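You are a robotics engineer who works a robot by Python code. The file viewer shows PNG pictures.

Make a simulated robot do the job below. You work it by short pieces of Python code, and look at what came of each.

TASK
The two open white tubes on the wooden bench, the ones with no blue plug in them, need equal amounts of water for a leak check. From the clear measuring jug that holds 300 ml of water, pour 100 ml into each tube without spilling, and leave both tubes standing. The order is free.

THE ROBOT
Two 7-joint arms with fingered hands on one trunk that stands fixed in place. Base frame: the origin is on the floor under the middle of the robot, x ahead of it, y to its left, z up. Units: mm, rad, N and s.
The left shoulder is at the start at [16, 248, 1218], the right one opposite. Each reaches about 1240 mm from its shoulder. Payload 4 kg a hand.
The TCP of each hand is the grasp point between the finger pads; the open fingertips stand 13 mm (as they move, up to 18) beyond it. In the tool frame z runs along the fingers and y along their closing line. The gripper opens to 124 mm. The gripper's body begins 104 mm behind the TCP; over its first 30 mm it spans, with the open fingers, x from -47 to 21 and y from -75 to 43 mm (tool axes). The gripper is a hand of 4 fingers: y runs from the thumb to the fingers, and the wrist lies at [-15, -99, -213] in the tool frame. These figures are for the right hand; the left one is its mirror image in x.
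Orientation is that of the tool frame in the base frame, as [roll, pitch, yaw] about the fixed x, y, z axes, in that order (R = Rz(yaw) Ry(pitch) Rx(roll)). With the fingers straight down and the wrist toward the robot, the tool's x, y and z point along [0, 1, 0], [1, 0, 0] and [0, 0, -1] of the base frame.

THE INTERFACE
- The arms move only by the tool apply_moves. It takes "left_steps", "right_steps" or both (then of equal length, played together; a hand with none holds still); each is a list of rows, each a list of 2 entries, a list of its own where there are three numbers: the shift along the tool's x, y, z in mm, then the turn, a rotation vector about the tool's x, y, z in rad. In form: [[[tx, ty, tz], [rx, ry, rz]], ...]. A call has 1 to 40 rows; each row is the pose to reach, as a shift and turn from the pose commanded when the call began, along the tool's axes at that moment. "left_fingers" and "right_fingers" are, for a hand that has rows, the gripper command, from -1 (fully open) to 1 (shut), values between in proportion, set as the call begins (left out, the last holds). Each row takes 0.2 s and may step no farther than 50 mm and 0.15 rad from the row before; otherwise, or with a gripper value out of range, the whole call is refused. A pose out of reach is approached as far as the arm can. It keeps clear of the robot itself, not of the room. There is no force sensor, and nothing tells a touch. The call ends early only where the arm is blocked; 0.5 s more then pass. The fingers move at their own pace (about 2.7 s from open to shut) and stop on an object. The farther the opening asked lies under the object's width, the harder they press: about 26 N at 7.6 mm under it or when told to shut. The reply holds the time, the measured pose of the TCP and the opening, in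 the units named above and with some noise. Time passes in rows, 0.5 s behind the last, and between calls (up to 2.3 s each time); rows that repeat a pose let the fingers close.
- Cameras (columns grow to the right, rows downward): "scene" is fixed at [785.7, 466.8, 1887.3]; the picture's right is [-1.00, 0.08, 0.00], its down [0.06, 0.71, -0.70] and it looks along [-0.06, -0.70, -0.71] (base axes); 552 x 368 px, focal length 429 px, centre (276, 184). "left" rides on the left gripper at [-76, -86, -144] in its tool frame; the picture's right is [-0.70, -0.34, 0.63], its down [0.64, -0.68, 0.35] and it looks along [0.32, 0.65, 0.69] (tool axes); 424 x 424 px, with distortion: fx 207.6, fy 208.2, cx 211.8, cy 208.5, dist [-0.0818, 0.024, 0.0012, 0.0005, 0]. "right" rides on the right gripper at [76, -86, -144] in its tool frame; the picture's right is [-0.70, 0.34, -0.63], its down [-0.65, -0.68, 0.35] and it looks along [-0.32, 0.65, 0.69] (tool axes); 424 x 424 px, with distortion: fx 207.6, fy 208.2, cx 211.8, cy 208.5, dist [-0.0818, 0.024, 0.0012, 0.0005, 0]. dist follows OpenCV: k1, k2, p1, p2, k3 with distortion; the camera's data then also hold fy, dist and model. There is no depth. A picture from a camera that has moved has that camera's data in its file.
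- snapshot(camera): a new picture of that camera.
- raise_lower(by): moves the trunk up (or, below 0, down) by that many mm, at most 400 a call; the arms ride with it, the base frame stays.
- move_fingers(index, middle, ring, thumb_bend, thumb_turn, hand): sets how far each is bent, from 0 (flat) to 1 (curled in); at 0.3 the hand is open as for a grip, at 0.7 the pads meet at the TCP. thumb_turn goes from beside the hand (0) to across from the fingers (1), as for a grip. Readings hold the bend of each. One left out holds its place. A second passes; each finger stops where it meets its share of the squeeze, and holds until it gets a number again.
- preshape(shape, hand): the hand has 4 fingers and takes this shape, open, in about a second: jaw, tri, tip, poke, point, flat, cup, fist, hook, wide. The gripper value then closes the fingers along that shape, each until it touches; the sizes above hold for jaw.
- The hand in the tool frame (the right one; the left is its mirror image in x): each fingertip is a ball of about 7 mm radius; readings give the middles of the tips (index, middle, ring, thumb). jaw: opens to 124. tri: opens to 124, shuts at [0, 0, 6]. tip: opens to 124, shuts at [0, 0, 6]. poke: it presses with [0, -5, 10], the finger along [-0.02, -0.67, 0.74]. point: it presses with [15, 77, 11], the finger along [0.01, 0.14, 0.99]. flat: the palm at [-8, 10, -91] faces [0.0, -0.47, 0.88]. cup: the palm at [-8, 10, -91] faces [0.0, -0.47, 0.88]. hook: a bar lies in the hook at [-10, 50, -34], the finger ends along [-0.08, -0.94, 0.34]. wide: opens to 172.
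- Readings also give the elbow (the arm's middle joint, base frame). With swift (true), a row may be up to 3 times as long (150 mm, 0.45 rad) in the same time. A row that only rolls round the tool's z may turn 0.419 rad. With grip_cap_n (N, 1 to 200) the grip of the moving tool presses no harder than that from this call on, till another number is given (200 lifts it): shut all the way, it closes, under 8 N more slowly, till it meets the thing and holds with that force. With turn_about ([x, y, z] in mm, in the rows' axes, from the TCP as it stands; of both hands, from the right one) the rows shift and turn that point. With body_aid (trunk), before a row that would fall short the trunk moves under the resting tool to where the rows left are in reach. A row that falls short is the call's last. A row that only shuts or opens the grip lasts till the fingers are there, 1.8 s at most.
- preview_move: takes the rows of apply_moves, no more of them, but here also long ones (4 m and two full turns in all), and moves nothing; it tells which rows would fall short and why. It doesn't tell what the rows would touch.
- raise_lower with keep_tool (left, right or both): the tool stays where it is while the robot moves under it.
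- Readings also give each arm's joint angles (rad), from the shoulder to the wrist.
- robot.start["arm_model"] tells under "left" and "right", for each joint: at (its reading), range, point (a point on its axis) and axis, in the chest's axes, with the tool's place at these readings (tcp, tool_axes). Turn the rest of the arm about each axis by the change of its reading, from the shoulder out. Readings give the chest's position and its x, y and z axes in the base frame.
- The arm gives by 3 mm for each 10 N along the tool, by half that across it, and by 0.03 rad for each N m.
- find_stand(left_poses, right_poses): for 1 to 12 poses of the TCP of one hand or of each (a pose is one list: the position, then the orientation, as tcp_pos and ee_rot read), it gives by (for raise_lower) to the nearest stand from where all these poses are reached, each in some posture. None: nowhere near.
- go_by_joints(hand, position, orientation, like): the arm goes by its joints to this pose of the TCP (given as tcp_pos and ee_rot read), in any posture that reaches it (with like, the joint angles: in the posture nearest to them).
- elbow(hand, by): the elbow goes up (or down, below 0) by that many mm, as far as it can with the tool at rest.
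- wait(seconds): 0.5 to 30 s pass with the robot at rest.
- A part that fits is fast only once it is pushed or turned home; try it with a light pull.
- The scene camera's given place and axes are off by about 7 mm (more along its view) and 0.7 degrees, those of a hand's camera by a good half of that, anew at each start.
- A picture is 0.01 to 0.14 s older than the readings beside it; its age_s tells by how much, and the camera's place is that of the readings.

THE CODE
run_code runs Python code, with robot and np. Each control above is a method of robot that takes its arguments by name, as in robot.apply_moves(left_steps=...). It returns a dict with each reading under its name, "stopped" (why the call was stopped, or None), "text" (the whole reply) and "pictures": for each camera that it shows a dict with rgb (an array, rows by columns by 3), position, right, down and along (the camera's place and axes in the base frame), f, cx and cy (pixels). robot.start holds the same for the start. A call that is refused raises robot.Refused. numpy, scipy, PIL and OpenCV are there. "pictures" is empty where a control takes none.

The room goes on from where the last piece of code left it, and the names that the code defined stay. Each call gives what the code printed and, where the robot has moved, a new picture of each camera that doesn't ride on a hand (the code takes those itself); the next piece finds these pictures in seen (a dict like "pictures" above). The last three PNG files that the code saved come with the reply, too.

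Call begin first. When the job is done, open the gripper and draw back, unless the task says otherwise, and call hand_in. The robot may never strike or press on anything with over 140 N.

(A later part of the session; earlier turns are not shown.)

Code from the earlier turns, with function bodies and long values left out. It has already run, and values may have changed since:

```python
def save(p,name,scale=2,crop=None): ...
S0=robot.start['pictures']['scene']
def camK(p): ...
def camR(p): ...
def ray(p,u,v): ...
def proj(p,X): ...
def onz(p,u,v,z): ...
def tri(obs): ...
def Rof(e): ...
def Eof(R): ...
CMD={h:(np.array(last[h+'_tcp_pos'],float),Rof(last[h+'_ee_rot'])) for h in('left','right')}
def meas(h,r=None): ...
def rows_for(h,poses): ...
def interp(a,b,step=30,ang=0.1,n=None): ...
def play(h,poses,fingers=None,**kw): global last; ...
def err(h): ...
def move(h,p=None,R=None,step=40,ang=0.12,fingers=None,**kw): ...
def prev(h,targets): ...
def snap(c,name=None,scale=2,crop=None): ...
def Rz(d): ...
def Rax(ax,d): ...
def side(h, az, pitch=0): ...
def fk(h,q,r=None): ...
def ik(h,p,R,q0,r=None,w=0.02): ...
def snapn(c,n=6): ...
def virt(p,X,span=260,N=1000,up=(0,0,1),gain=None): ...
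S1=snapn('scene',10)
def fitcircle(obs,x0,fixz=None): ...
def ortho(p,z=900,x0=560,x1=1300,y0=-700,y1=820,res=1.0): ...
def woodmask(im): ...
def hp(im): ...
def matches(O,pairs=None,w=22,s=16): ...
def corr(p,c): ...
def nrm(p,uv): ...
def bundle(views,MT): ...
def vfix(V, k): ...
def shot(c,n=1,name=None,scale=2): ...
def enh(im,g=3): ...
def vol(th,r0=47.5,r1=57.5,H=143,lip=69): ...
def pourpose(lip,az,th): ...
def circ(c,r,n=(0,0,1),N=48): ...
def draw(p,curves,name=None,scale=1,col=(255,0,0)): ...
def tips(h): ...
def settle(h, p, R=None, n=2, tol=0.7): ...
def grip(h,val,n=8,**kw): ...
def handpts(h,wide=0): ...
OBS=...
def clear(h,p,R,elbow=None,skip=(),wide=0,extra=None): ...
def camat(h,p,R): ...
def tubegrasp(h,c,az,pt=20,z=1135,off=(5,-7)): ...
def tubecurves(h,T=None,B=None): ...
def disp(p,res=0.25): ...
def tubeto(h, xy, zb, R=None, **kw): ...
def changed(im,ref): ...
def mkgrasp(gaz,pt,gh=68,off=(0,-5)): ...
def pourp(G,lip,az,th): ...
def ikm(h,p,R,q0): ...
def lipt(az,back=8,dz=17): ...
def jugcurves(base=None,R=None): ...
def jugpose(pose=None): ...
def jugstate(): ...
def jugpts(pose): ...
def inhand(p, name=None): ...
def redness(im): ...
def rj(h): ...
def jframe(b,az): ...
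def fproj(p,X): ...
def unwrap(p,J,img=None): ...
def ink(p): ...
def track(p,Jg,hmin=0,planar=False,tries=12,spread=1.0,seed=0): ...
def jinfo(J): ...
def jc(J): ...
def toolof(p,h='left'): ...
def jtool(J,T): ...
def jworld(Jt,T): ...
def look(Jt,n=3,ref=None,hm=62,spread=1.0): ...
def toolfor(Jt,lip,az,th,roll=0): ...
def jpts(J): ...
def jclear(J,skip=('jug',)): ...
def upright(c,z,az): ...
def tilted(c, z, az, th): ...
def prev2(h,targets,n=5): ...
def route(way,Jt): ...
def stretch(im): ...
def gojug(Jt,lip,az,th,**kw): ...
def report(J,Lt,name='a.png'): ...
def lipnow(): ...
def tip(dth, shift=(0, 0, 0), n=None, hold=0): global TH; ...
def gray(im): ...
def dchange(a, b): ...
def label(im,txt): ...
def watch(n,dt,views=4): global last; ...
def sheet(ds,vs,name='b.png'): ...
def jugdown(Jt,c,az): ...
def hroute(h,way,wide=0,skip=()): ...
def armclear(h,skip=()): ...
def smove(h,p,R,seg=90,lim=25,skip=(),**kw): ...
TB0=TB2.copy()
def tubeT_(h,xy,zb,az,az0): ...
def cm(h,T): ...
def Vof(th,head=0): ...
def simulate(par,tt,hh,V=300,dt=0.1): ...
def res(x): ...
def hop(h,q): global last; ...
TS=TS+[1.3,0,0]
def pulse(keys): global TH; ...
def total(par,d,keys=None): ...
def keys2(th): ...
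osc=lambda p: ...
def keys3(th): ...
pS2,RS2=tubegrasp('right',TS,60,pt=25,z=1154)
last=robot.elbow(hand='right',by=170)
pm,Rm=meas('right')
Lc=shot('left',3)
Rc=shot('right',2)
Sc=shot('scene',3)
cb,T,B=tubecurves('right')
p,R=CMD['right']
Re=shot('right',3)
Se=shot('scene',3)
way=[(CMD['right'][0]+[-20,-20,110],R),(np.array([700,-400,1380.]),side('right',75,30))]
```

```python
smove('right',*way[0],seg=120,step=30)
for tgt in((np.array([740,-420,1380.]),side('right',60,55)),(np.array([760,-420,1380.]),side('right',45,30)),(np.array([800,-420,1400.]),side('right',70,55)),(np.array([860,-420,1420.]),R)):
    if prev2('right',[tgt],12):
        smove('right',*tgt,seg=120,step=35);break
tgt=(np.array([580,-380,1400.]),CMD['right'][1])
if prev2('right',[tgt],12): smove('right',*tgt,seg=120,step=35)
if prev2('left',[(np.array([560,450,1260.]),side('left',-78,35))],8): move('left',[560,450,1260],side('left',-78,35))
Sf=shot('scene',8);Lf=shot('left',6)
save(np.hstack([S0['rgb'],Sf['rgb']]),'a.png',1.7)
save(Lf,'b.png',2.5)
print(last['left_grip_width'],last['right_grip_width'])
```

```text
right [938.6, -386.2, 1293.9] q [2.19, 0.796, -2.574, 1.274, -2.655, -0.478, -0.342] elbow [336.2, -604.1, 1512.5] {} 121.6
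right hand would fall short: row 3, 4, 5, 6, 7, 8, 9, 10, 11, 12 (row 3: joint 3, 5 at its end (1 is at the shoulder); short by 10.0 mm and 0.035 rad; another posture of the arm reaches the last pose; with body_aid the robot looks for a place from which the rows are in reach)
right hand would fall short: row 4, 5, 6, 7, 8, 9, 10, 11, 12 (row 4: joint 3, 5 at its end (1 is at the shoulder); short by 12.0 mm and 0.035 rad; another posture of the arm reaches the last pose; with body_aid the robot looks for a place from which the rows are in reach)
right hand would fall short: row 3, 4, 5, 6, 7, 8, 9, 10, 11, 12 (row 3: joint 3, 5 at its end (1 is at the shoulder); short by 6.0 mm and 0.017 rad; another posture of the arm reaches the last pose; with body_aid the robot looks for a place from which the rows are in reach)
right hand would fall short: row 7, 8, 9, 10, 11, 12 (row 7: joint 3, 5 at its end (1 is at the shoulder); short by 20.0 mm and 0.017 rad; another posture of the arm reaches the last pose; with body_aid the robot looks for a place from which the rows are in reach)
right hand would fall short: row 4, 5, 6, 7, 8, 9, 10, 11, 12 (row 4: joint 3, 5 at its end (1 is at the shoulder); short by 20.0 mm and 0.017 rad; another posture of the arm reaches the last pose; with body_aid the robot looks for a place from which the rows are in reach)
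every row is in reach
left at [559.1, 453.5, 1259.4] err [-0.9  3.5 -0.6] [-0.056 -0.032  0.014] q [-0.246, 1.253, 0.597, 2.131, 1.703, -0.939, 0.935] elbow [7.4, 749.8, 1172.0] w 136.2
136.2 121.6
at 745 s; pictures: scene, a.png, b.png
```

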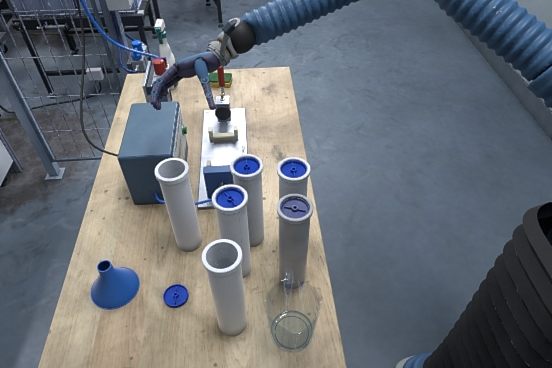

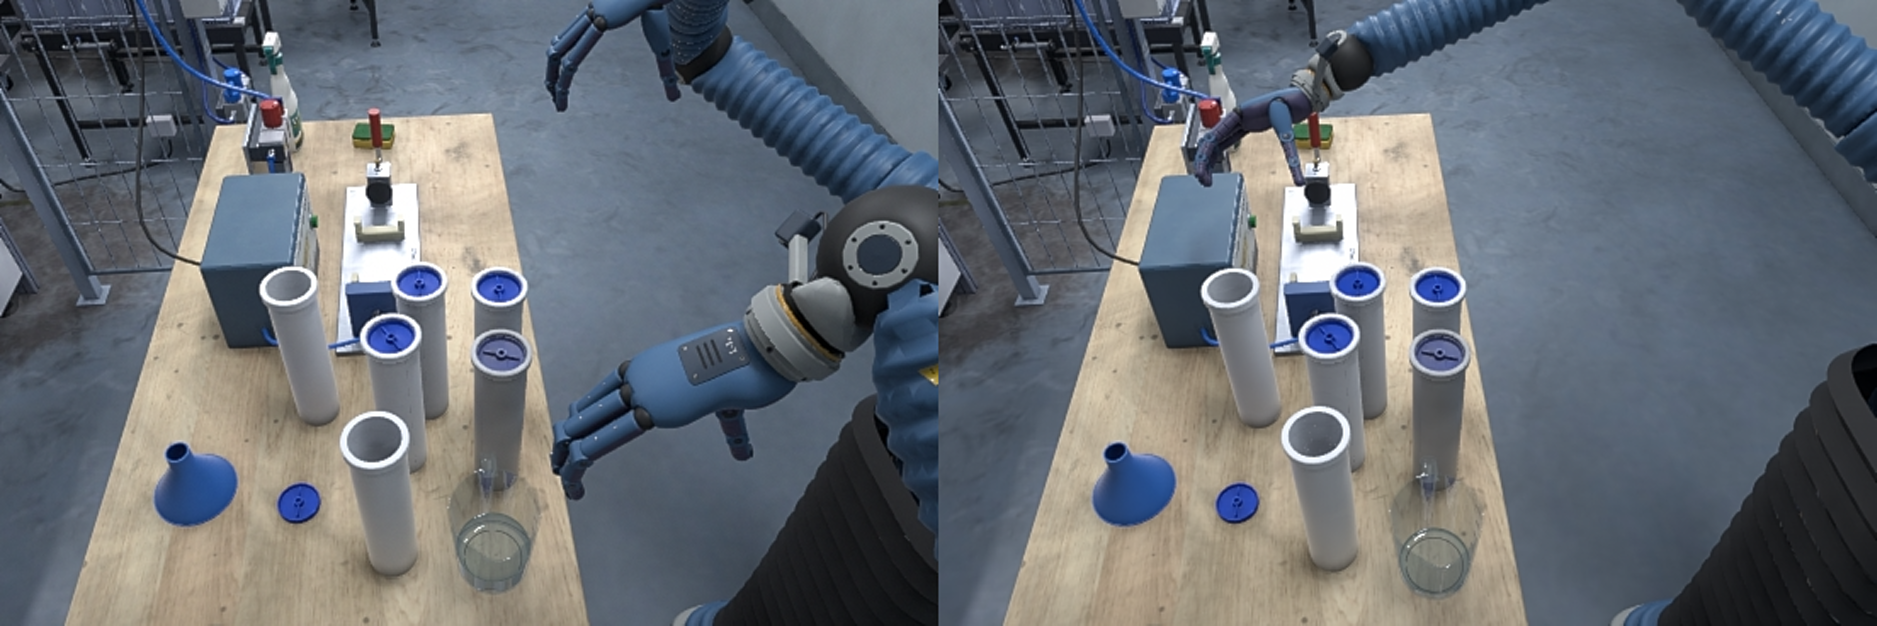

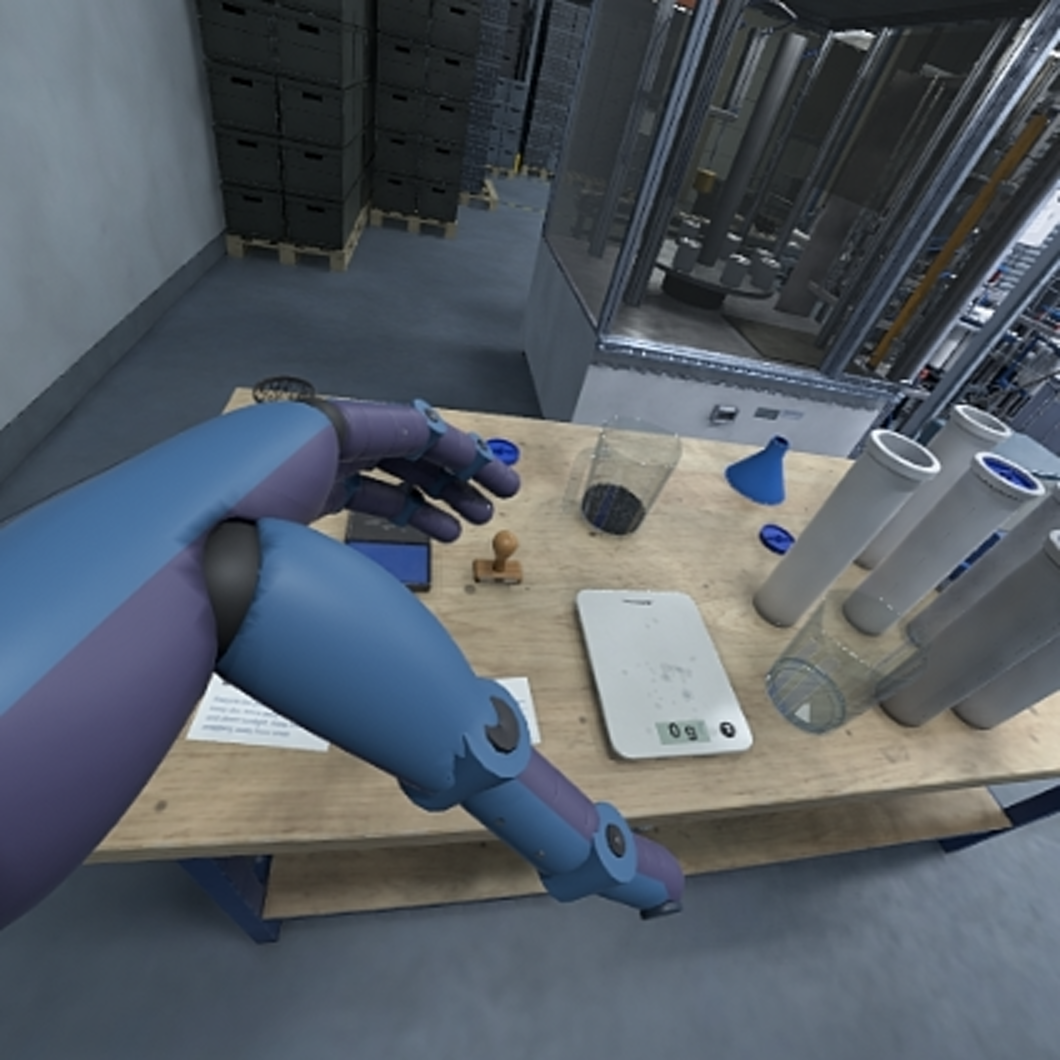

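```python
last=robot.elbow(hand='right',by=-170);print(last['right_elbow'],last['right_joint angles'],err('right'),last['stopped'],armclear('right'))
Rn=CMD['right'][1]
for way in([(np.array([820,-420,1370.]),side('right',75,35)),(np.array([570,-380,1400.]),side('right',75,40))],[(np.array([820,-420,1370.]),side('right',85,20)),(np.array([570,-380,1400.]),side('right',90,25))],[(np.array([850,-430,1370.]),side('right',55,15)),(np.array([650,-450,1400.]),side('right',50,15))]):
    if prev2('right',way,12):
        for w in way: smove('right',*w,seg=120,step=35)
        break
last=robot.wait(seconds=3)
Sf=shot('scene',8)
save(np.hstack([S1['rgb'],Sf['rgb']]),'a.png',1.7)
print(last['right_tcp_pos'],last['left_tcp_pos'])
```

```text
[330.5, -621.5, 1488.6] [2.138, 0.845, -2.454, 1.274, -2.85, -0.454, -0.215] (array([-1.562,  1.049,  2.558]), array([0.182, 0.106, 0.202])) None {}
right hand would fall short: row 5, 6, 7, 8, 9, 10, 11, 12, 13, 14, 15, 16, 17, 18, 19, 20, 21, 22, 23, 24 (row 5: joint 3, 5 at its end (1 is at the shoulder); short by 17.0 mm and 0.035 rad; another posture of the arm reaches the last pose; with body_aid the robot looks for a place from which the rows are in reach)
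right hand would fall short: row 10, 11, 12, 13, 14, 15, 16, 17, 18, 19, 20, 21, 22, 23, 24 (row 10: joint 3, 5 at its end (1 is at the shoulder); short by 14.0 mm and 0.017 rad; another posture of the arm reaches the last pose; with body_aid the robot looks for a place from which the rows are in reach)
every row is in reach
right [847.8, -431.9, 1371.2] q [2.414, 1.126, -2.478, 1.723, -2.391, 0.122, -0.578] elbow [194.4, -709.3, 1481.9] {} 121.6
right [649.0, -451.5, 1399.6] q [2.442, 1.611, -2.122, 2.154, -2.061, 0.604, -1.103] elbow [30.5, -770.4, 1303.3] {} 121.6
[648.0, -451.7, 1400.2] [558.2, 451.7, 1262.1]
at 756 s; pictures: scene, a.png
```

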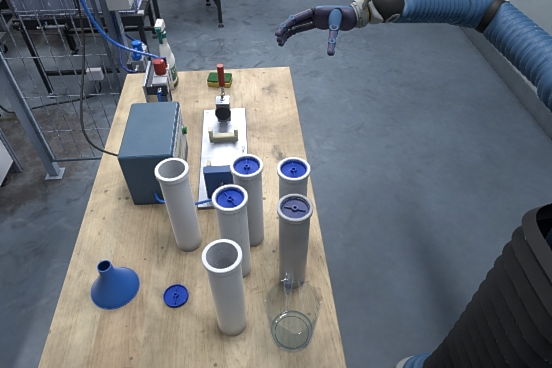

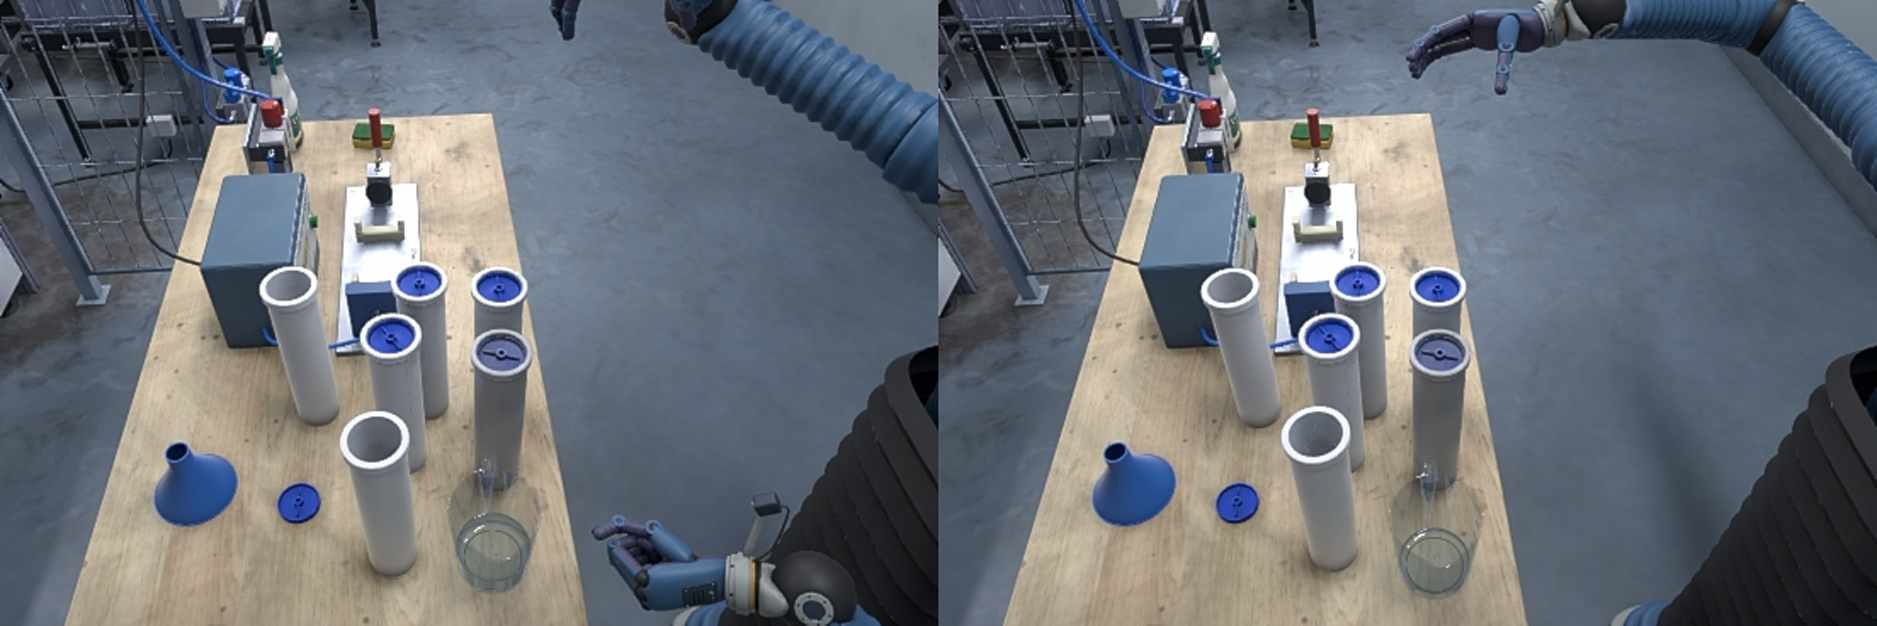

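Request:
hand_in()

```text
Handed in.
```

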